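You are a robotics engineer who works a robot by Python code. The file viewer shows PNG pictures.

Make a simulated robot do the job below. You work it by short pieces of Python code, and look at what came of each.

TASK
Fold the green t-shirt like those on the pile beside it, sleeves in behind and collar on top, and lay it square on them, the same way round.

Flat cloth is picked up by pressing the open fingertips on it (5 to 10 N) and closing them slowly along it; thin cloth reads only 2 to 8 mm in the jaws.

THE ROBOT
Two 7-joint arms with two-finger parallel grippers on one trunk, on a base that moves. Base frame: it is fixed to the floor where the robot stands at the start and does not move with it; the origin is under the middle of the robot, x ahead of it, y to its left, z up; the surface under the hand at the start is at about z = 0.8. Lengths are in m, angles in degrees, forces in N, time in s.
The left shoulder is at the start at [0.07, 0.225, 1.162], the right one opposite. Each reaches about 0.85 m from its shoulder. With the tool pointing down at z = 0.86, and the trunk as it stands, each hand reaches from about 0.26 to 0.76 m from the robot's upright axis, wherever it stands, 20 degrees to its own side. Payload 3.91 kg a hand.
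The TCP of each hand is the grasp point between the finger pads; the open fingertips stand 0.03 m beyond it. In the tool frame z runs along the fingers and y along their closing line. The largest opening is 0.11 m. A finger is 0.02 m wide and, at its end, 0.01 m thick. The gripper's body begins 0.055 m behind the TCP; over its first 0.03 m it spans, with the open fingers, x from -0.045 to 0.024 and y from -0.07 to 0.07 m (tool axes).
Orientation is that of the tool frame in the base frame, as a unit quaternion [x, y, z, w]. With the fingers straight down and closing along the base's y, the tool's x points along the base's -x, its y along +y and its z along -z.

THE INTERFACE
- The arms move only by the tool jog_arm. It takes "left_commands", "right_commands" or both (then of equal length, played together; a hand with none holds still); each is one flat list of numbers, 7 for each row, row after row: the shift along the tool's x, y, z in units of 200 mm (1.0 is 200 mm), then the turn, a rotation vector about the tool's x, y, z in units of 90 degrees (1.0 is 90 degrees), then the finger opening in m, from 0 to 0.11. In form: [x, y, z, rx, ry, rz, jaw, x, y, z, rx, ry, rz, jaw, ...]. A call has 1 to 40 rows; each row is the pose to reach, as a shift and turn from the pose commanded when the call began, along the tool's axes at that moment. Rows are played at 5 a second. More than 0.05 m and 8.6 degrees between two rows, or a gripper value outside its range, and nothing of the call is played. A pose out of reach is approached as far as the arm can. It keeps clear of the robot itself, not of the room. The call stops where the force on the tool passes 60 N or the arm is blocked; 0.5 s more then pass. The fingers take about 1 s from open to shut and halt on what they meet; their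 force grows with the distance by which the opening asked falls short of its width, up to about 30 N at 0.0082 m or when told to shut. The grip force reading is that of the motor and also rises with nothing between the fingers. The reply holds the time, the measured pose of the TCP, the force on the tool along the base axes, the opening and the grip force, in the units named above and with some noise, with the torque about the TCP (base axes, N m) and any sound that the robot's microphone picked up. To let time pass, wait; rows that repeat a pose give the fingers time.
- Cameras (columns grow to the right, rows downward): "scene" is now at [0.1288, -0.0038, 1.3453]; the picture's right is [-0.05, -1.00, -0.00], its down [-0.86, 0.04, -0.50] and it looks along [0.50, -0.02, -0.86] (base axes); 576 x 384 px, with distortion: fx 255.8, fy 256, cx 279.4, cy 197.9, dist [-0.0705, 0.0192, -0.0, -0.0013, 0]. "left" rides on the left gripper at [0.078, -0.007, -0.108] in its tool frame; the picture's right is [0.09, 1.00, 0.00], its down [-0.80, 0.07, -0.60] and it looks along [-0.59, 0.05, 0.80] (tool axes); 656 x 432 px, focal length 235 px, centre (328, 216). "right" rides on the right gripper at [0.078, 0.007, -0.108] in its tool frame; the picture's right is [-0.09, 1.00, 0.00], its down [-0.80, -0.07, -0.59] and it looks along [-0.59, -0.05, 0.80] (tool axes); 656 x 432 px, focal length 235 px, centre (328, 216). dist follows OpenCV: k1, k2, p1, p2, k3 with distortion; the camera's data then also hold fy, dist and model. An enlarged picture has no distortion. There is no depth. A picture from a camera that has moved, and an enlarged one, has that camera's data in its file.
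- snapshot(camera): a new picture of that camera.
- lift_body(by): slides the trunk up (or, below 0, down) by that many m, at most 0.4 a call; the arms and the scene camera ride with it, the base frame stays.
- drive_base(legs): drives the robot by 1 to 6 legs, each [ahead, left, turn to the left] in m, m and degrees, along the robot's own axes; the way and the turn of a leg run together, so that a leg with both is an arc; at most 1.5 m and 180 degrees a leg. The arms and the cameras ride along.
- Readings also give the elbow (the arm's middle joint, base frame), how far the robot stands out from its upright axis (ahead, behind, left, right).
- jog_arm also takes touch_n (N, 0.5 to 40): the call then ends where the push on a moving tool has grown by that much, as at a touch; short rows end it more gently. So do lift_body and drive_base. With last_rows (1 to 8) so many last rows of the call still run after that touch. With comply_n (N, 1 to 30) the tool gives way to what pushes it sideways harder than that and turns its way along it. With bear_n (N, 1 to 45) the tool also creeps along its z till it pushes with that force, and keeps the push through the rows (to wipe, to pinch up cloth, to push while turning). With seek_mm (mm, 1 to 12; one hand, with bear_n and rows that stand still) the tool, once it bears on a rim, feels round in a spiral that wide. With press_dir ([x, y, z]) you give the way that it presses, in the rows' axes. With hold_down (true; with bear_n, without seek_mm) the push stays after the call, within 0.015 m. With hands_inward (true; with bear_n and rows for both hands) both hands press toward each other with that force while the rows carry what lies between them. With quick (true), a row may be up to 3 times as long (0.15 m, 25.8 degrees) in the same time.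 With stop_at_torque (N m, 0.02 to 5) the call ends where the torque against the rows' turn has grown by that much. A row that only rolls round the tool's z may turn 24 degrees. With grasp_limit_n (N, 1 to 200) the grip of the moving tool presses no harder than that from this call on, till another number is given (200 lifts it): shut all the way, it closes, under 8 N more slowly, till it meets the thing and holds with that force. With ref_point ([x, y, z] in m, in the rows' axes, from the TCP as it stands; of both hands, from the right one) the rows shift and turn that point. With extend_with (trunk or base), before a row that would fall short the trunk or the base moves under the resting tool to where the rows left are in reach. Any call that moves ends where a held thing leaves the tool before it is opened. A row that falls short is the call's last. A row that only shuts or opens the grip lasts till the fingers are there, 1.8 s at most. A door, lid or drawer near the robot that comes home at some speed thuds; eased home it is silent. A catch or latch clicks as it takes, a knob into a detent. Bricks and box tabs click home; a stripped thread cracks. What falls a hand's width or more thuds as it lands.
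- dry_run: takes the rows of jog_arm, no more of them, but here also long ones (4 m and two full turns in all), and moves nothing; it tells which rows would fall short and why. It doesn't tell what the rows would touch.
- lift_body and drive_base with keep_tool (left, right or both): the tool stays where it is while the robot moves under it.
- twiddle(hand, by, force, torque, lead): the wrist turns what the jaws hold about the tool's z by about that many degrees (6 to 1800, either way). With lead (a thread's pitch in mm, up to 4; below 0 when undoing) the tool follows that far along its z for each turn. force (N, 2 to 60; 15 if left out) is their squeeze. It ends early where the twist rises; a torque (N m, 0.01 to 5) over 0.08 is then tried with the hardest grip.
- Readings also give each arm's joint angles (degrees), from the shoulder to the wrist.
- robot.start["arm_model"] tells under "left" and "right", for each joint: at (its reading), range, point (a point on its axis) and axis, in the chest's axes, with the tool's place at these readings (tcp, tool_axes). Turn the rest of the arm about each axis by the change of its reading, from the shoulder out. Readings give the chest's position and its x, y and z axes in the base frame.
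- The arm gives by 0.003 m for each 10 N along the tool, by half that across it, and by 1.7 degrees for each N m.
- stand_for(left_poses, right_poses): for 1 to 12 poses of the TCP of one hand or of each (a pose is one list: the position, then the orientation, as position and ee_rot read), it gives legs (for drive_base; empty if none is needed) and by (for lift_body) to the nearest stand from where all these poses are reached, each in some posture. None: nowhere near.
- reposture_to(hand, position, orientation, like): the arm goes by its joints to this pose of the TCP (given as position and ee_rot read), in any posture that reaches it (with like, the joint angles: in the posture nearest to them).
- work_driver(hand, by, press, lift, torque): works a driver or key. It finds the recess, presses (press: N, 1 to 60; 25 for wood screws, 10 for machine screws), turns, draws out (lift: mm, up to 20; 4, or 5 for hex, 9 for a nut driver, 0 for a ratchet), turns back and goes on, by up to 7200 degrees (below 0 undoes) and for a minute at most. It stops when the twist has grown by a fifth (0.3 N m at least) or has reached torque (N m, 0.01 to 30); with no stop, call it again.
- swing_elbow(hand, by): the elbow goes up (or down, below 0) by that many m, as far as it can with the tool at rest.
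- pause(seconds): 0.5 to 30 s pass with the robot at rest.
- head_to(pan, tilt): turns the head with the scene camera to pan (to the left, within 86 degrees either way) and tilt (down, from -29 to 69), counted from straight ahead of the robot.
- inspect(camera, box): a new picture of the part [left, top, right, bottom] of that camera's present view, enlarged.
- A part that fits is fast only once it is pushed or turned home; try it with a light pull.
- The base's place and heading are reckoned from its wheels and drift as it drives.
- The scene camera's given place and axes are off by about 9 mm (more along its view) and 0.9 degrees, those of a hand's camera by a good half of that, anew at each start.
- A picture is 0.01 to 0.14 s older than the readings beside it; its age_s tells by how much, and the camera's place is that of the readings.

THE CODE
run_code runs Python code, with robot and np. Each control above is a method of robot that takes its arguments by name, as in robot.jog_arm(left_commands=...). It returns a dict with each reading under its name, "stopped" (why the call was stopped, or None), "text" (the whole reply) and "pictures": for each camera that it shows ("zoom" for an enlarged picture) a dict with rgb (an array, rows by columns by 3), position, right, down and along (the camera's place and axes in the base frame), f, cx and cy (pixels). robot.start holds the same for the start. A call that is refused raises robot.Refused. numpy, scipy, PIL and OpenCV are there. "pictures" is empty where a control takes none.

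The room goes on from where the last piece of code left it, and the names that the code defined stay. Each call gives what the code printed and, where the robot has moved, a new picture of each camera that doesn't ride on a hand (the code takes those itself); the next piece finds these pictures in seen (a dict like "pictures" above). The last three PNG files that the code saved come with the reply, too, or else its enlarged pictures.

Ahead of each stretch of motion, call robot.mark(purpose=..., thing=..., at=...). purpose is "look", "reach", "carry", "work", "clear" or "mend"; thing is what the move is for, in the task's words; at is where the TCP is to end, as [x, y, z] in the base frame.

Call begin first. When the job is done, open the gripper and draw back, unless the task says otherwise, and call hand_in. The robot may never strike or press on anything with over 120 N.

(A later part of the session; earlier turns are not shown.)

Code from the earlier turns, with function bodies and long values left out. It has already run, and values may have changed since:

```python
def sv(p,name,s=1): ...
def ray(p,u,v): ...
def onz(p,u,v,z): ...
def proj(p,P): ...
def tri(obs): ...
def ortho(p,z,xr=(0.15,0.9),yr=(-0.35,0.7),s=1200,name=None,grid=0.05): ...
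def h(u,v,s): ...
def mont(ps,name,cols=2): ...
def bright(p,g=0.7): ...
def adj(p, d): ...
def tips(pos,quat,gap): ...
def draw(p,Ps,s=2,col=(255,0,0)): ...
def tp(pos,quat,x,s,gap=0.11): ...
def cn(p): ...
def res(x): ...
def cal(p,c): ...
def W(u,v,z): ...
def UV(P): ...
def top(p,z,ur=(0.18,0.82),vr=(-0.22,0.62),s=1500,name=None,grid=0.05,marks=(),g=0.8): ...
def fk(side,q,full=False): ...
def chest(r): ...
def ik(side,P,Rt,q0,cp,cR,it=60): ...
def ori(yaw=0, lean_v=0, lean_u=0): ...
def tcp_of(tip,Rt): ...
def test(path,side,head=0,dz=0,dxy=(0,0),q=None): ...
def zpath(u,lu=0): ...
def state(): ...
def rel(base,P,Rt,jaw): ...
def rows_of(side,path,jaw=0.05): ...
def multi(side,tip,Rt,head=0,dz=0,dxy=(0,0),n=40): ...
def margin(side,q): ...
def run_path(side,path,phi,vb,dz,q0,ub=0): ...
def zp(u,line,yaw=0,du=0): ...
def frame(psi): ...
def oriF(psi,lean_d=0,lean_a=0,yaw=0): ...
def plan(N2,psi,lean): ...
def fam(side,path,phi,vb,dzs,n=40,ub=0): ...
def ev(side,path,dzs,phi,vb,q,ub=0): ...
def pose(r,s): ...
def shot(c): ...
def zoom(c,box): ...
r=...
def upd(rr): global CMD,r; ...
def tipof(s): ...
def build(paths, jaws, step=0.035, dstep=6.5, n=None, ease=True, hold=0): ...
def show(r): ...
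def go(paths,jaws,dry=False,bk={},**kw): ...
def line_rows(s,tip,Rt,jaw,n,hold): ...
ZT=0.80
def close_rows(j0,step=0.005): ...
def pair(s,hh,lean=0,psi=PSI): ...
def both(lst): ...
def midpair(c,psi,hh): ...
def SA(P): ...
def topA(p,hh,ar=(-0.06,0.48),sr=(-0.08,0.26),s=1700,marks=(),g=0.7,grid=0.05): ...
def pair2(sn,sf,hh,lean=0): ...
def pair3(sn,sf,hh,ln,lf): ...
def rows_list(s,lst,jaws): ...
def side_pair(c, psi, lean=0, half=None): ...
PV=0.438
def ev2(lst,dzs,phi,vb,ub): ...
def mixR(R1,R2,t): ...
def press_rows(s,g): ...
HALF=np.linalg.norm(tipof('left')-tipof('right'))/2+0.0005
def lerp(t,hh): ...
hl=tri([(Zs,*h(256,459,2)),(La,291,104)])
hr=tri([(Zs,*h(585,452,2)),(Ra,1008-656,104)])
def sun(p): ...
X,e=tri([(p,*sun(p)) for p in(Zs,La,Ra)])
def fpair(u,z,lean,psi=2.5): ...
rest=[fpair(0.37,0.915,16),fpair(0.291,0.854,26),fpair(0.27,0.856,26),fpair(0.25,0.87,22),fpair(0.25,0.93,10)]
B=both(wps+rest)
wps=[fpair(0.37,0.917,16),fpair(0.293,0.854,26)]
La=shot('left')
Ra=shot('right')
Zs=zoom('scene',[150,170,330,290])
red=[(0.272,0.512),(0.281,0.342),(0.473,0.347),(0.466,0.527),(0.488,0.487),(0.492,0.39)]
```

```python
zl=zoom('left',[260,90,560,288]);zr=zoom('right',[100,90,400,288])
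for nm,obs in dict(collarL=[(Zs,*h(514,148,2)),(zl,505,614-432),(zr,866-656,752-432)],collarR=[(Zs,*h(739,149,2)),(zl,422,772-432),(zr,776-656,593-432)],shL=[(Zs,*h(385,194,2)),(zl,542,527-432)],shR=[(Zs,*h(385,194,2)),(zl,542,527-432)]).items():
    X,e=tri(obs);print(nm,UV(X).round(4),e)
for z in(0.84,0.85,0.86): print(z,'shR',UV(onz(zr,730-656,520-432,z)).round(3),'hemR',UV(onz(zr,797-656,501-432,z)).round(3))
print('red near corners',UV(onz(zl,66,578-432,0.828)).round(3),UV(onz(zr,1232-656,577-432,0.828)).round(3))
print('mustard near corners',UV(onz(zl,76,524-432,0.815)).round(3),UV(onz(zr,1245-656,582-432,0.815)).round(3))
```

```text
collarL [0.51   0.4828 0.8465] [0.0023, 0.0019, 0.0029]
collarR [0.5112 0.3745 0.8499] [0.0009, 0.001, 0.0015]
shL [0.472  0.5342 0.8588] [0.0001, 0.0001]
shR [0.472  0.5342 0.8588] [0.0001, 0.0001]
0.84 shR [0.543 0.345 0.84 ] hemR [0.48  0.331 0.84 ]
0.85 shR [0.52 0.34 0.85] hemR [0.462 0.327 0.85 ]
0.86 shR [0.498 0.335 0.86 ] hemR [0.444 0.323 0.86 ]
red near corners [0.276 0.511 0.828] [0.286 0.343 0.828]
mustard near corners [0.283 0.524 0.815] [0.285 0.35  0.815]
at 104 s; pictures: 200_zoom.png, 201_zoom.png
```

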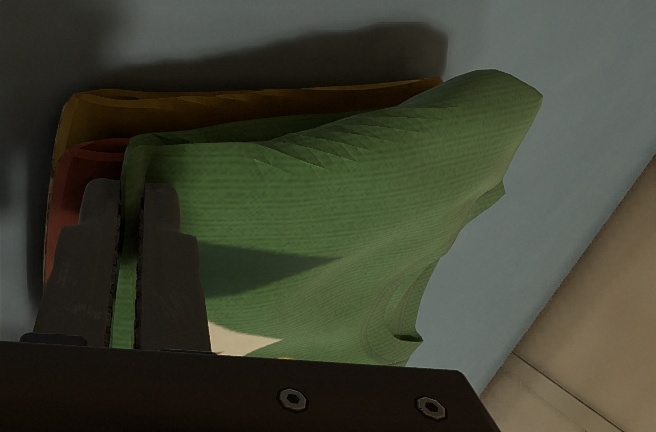

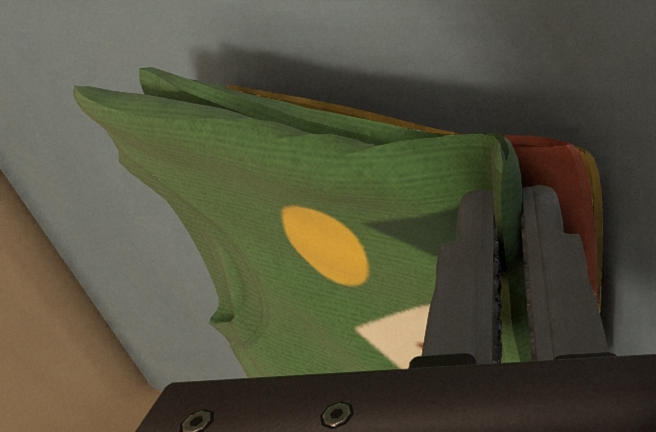

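```python
seq=[(0.289,0.8535,26,0),(0.286,0.853,26,0),(0.286,0.853,26,0.024),(0.282,0.8535,26,0.034),(0.276,0.854,26,0.034),(0.268,0.856,26,0.034),(0.259,0.860,25,0.034),(0.250,0.867,23,0.034),(0.245,0.881,20,0.036),(0.244,0.903,15,0.04),(0.247,0.93,9,0.045)]
B=both([fpair(*q_[:3]) for q_ in seq]);J=[q_[3] for q_ in seq]
c=dict(left_commands=rows_list('left',B['left'],J),right_commands=rows_list('right',B['right'],J))
d=robot.dry_run(**c)['text'];print(d)
if 'every' in d:
    robot.mark(purpose='clear',thing='green t-shirt',at=[float(a) for a in tcp_of(*B['left'][-1])])
    upd(robot.jog_arm(**c,grasp_limit_n=200));show(r)
La=shot('left');Ra=shot('right')
mont([bright(La),bright(Ra),bright(zoom('left',[260,60,560,258])),bright(zoom('right',[100,60,400,258]))],'m1.png')
```

```text
every row is in reach
t 107.3 stopped None
left tip [0.2428 0.4976 0.9296] F [1.6, -0.5, -0.7] gap 0.0447 grip 0.1 q [83.8, 46.7, -111.6, 139.1, -75.1, -31.3, 87.6]
right tip [0.2487 0.355  0.9301] F [-0.8, -1.0, -1.2] gap 0.0449 grip 0.0 q [95.1, 0.2, -114.9, 121.7, -70.8, -16.1, 122.4]
chest [0.0818, 0.3117, 1.3217] | ["left joints allow a turn about the tool's z of: [270.0, -80.0]", "right joints allow a turn about the tool's z of: [50.0, -210.0]"]
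at 107 s; pictures: scene, m1.png
```

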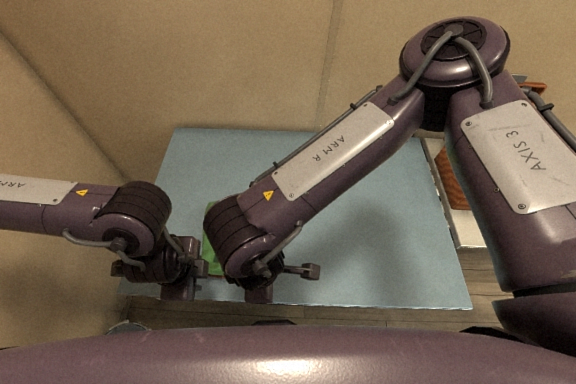

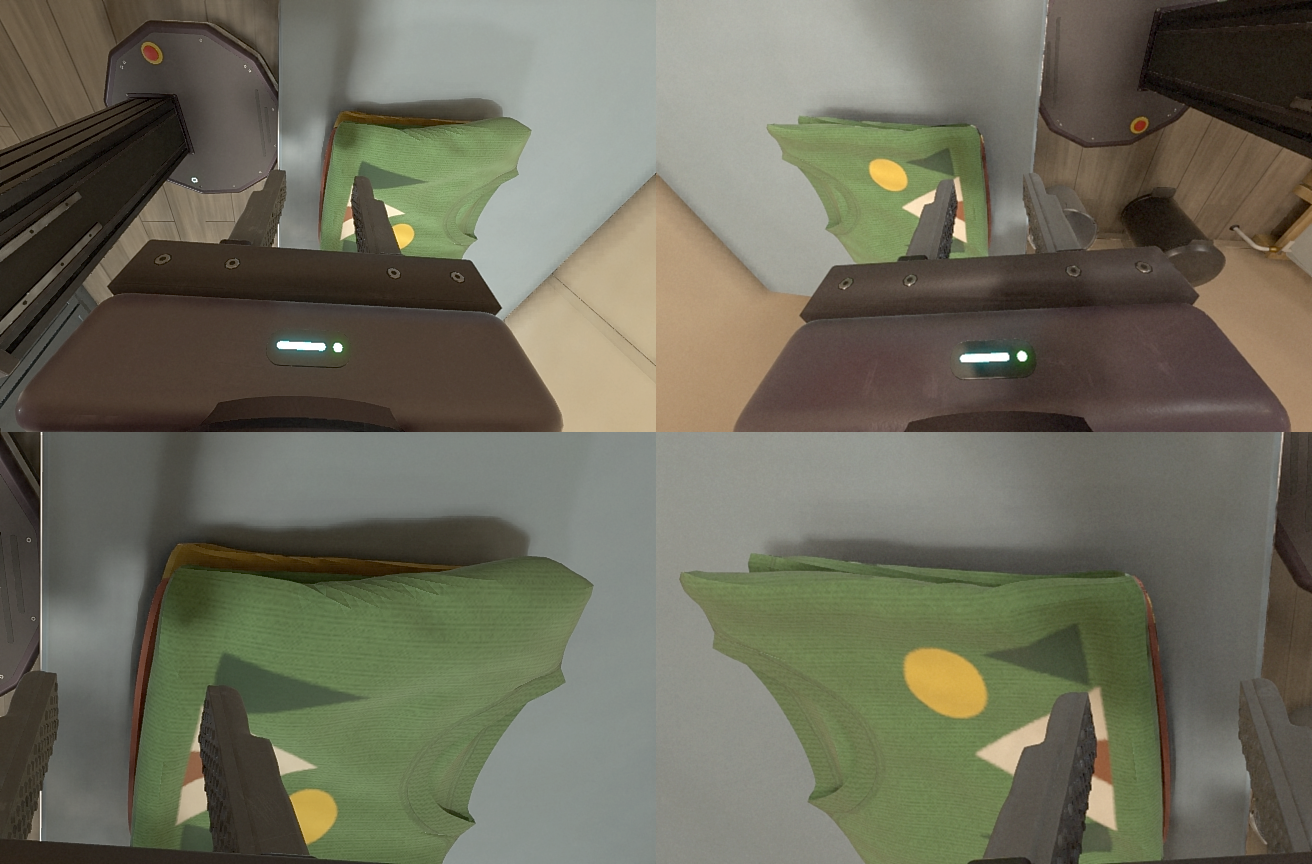

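```python
pl=[(W(0.30,0.63,1.04),oriF(2.5,0,0,-90))];pr=[(W(0.32,0.17,1.04),oriF(2.5,0,0,90))]
robot.mark(purpose='clear',thing='green t-shirt',at=[float(a) for a in tcp_of(*pl[0])])
go({'left':pl,'right':pr},{'left':[0.045,0.11],'right':[0.045,0.11]},bk=dict(step=0.03))
La=shot('left');Ra=shot('right');Sa=shot('scene');Zs=zoom('scene',[165,185,315,285])
sv({'rgb':bright(Zs,0.8)},'z1.png',2)
mont([bright(La),bright(Ra)],'m1.png')
mont([top(p,0.85,ur=(0.22,0.56),vr=(0.3,0.58),s=1550,marks=red) for p in(Zs,La,Ra)],'m2.png',cols=3)
```

```text
11 rows; every row is in reach
t 110.6 stopped None
left tip [0.3005 0.6288 1.0411] F [1.4, -1.4, -1.2] gap 0.1076 grip 0.0 q [120.7, 70.4, -120.7, 131.5, -82.4, 5.8, 56.4]
right tip [0.3222 0.1701 1.0384] F [-0.8, 0.6, 0.0] gap 0.1079 grip 0.0 q [118.4, 50.6, -118.0, 136.1, -73.5, 8.3, 84.8]
chest [0.0815, 0.3104, 1.3217] | ["left joints allow a turn about the tool's z of: [230.0, -110.0]", "right joints allow a turn about the tool's z of: [90.0, -260.0]"]
at 111 s; pictures: scene, z1.png, m1.png, m2.png
```

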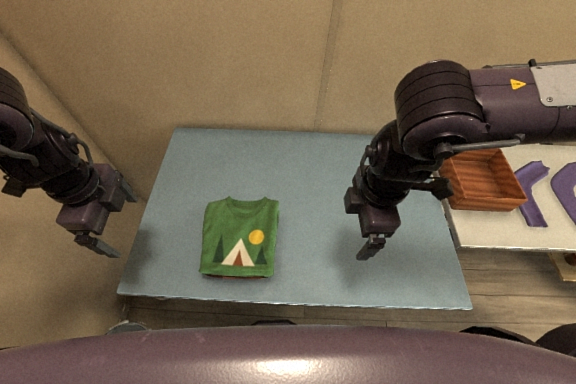

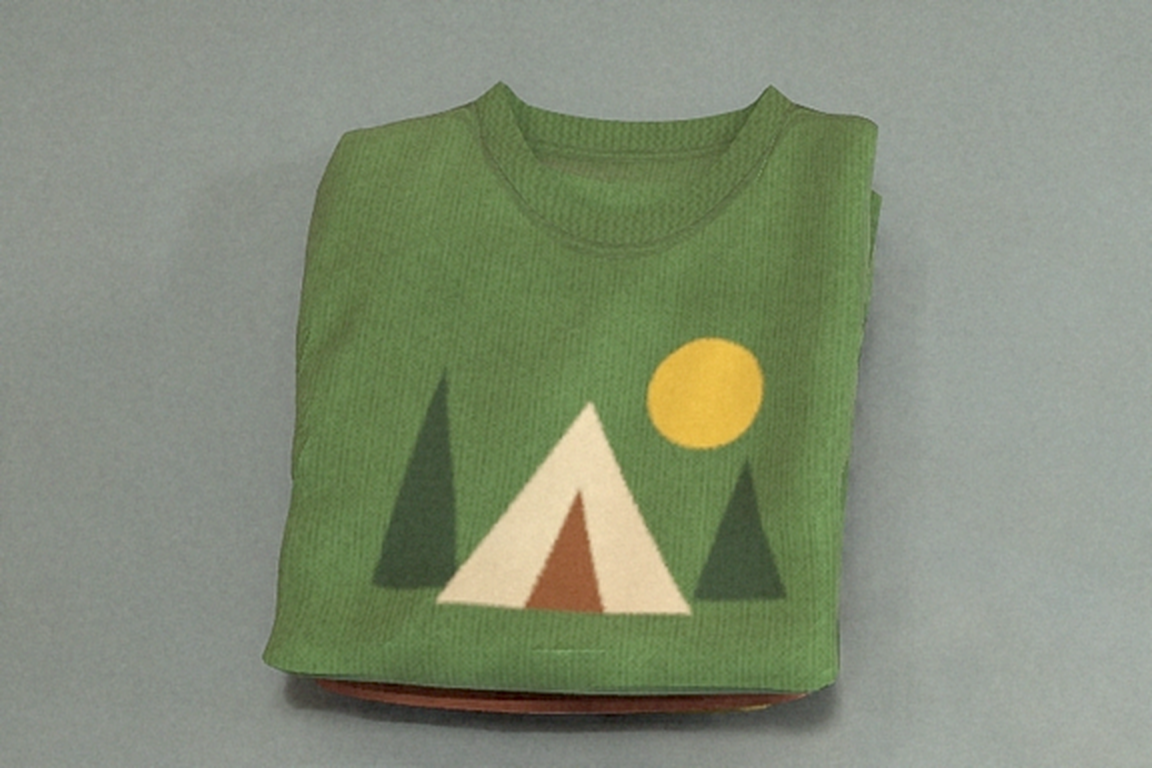

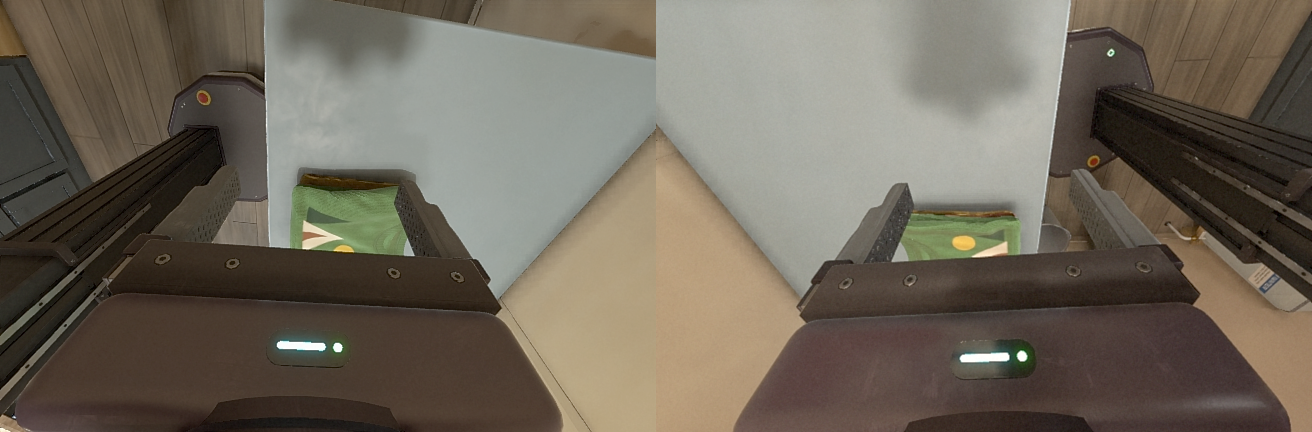

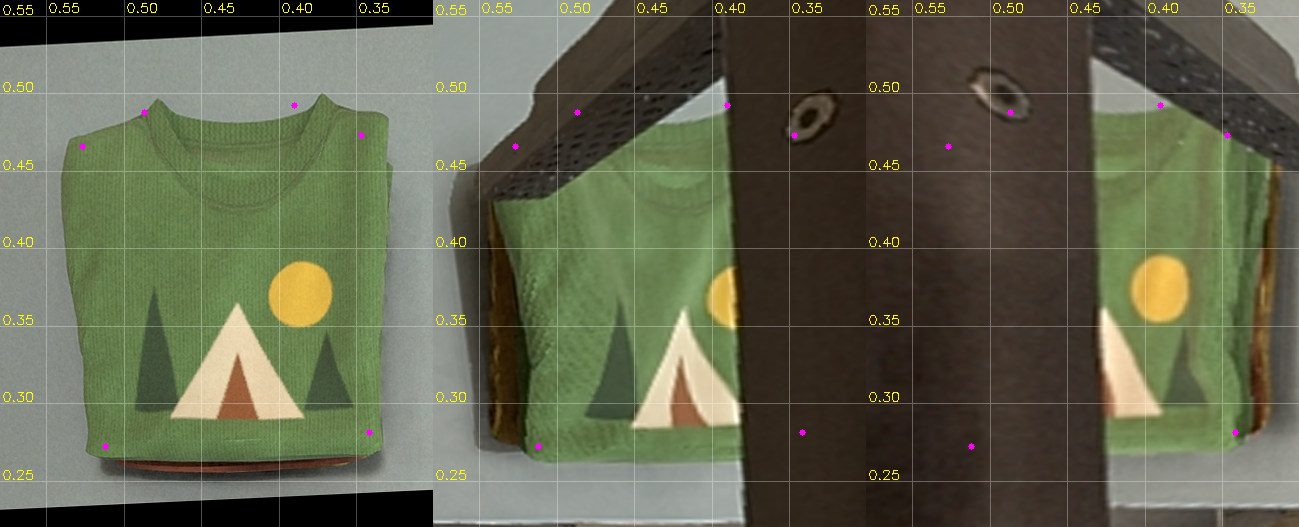

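```python
zl=zoom('left',[275,160,425,259]);zr=zoom('right',[230,180,380,279])
mont([bright(zl,0.6),bright(zr,0.6),bright(zoom('scene',[165,185,315,285]),0.8),bright(zoom('scene',[400,110,576,260]),0.8)],'m1.png')
print('tent R corner',UV(tri([(Zs,*h(692,613,2)),(Ra,1006-656,243)])[0]).round(3))
print('tent L corner',UV(tri([(Zs,*h(436,602,2)),(La,304,222)])[0]).round(3))
for nm,uv,z in(('nearL',(264,660),0.85),('nearR',(836,684),0.85),('shL',(343,134),0.858),('shR',(878,123),0.86),('colL',(501,81),0.847),('colR',(771,86),0.85)): print(nm,UV(onz(Zs,*h(*uv,2),z)).round(3))
```

```text
tent R corner [0.292 0.384 0.859]
tent L corner [0.286 0.465 0.871]
nearL [0.269 0.524 0.85 ]
nearR [0.27  0.334 0.85 ]
shL [0.465 0.533 0.858]
shR [0.479 0.329 0.86 ]
colL [0.499 0.479 0.847]
colR [0.5   0.372 0.85 ]
at 111 s; pictures: m1.png
```

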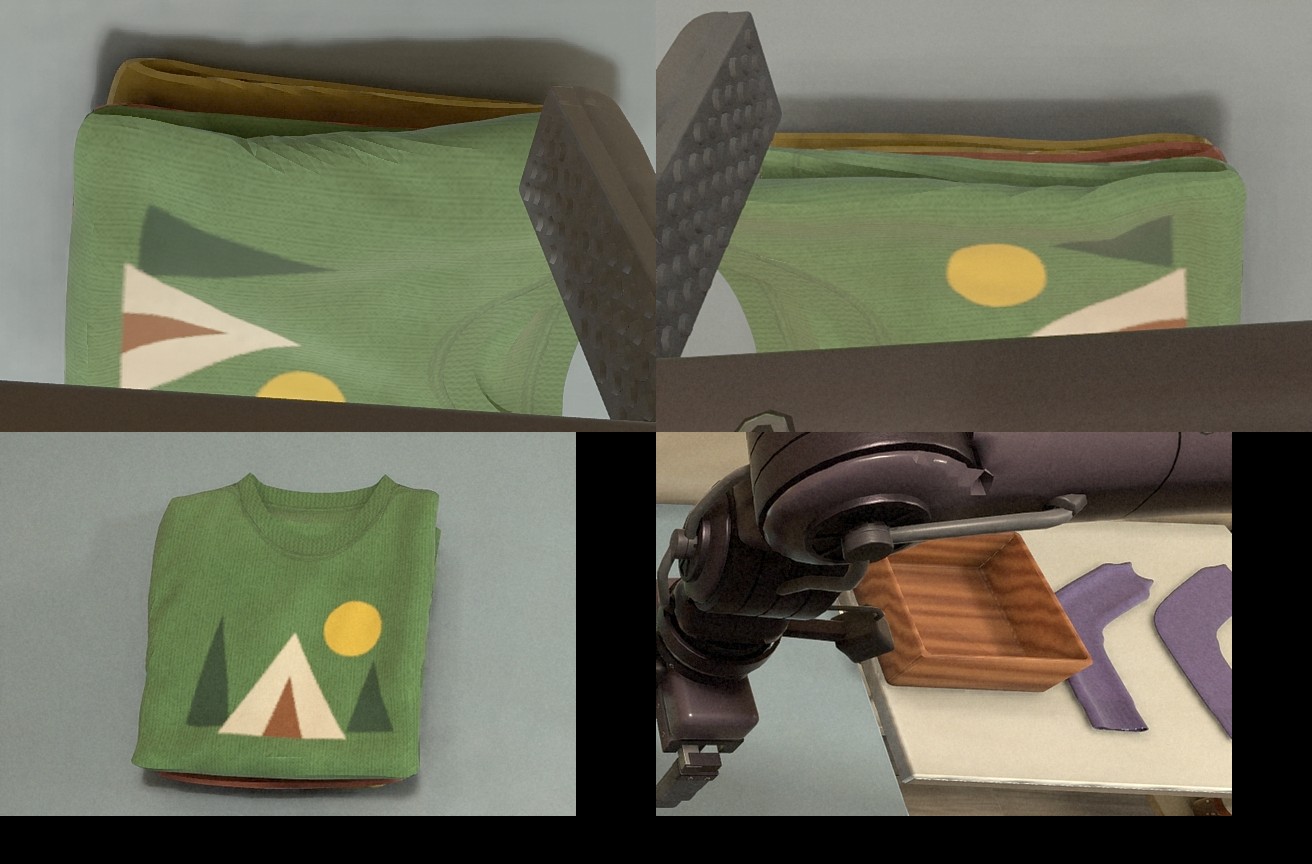

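Request:
hand_in()

```text
Handed in.
```

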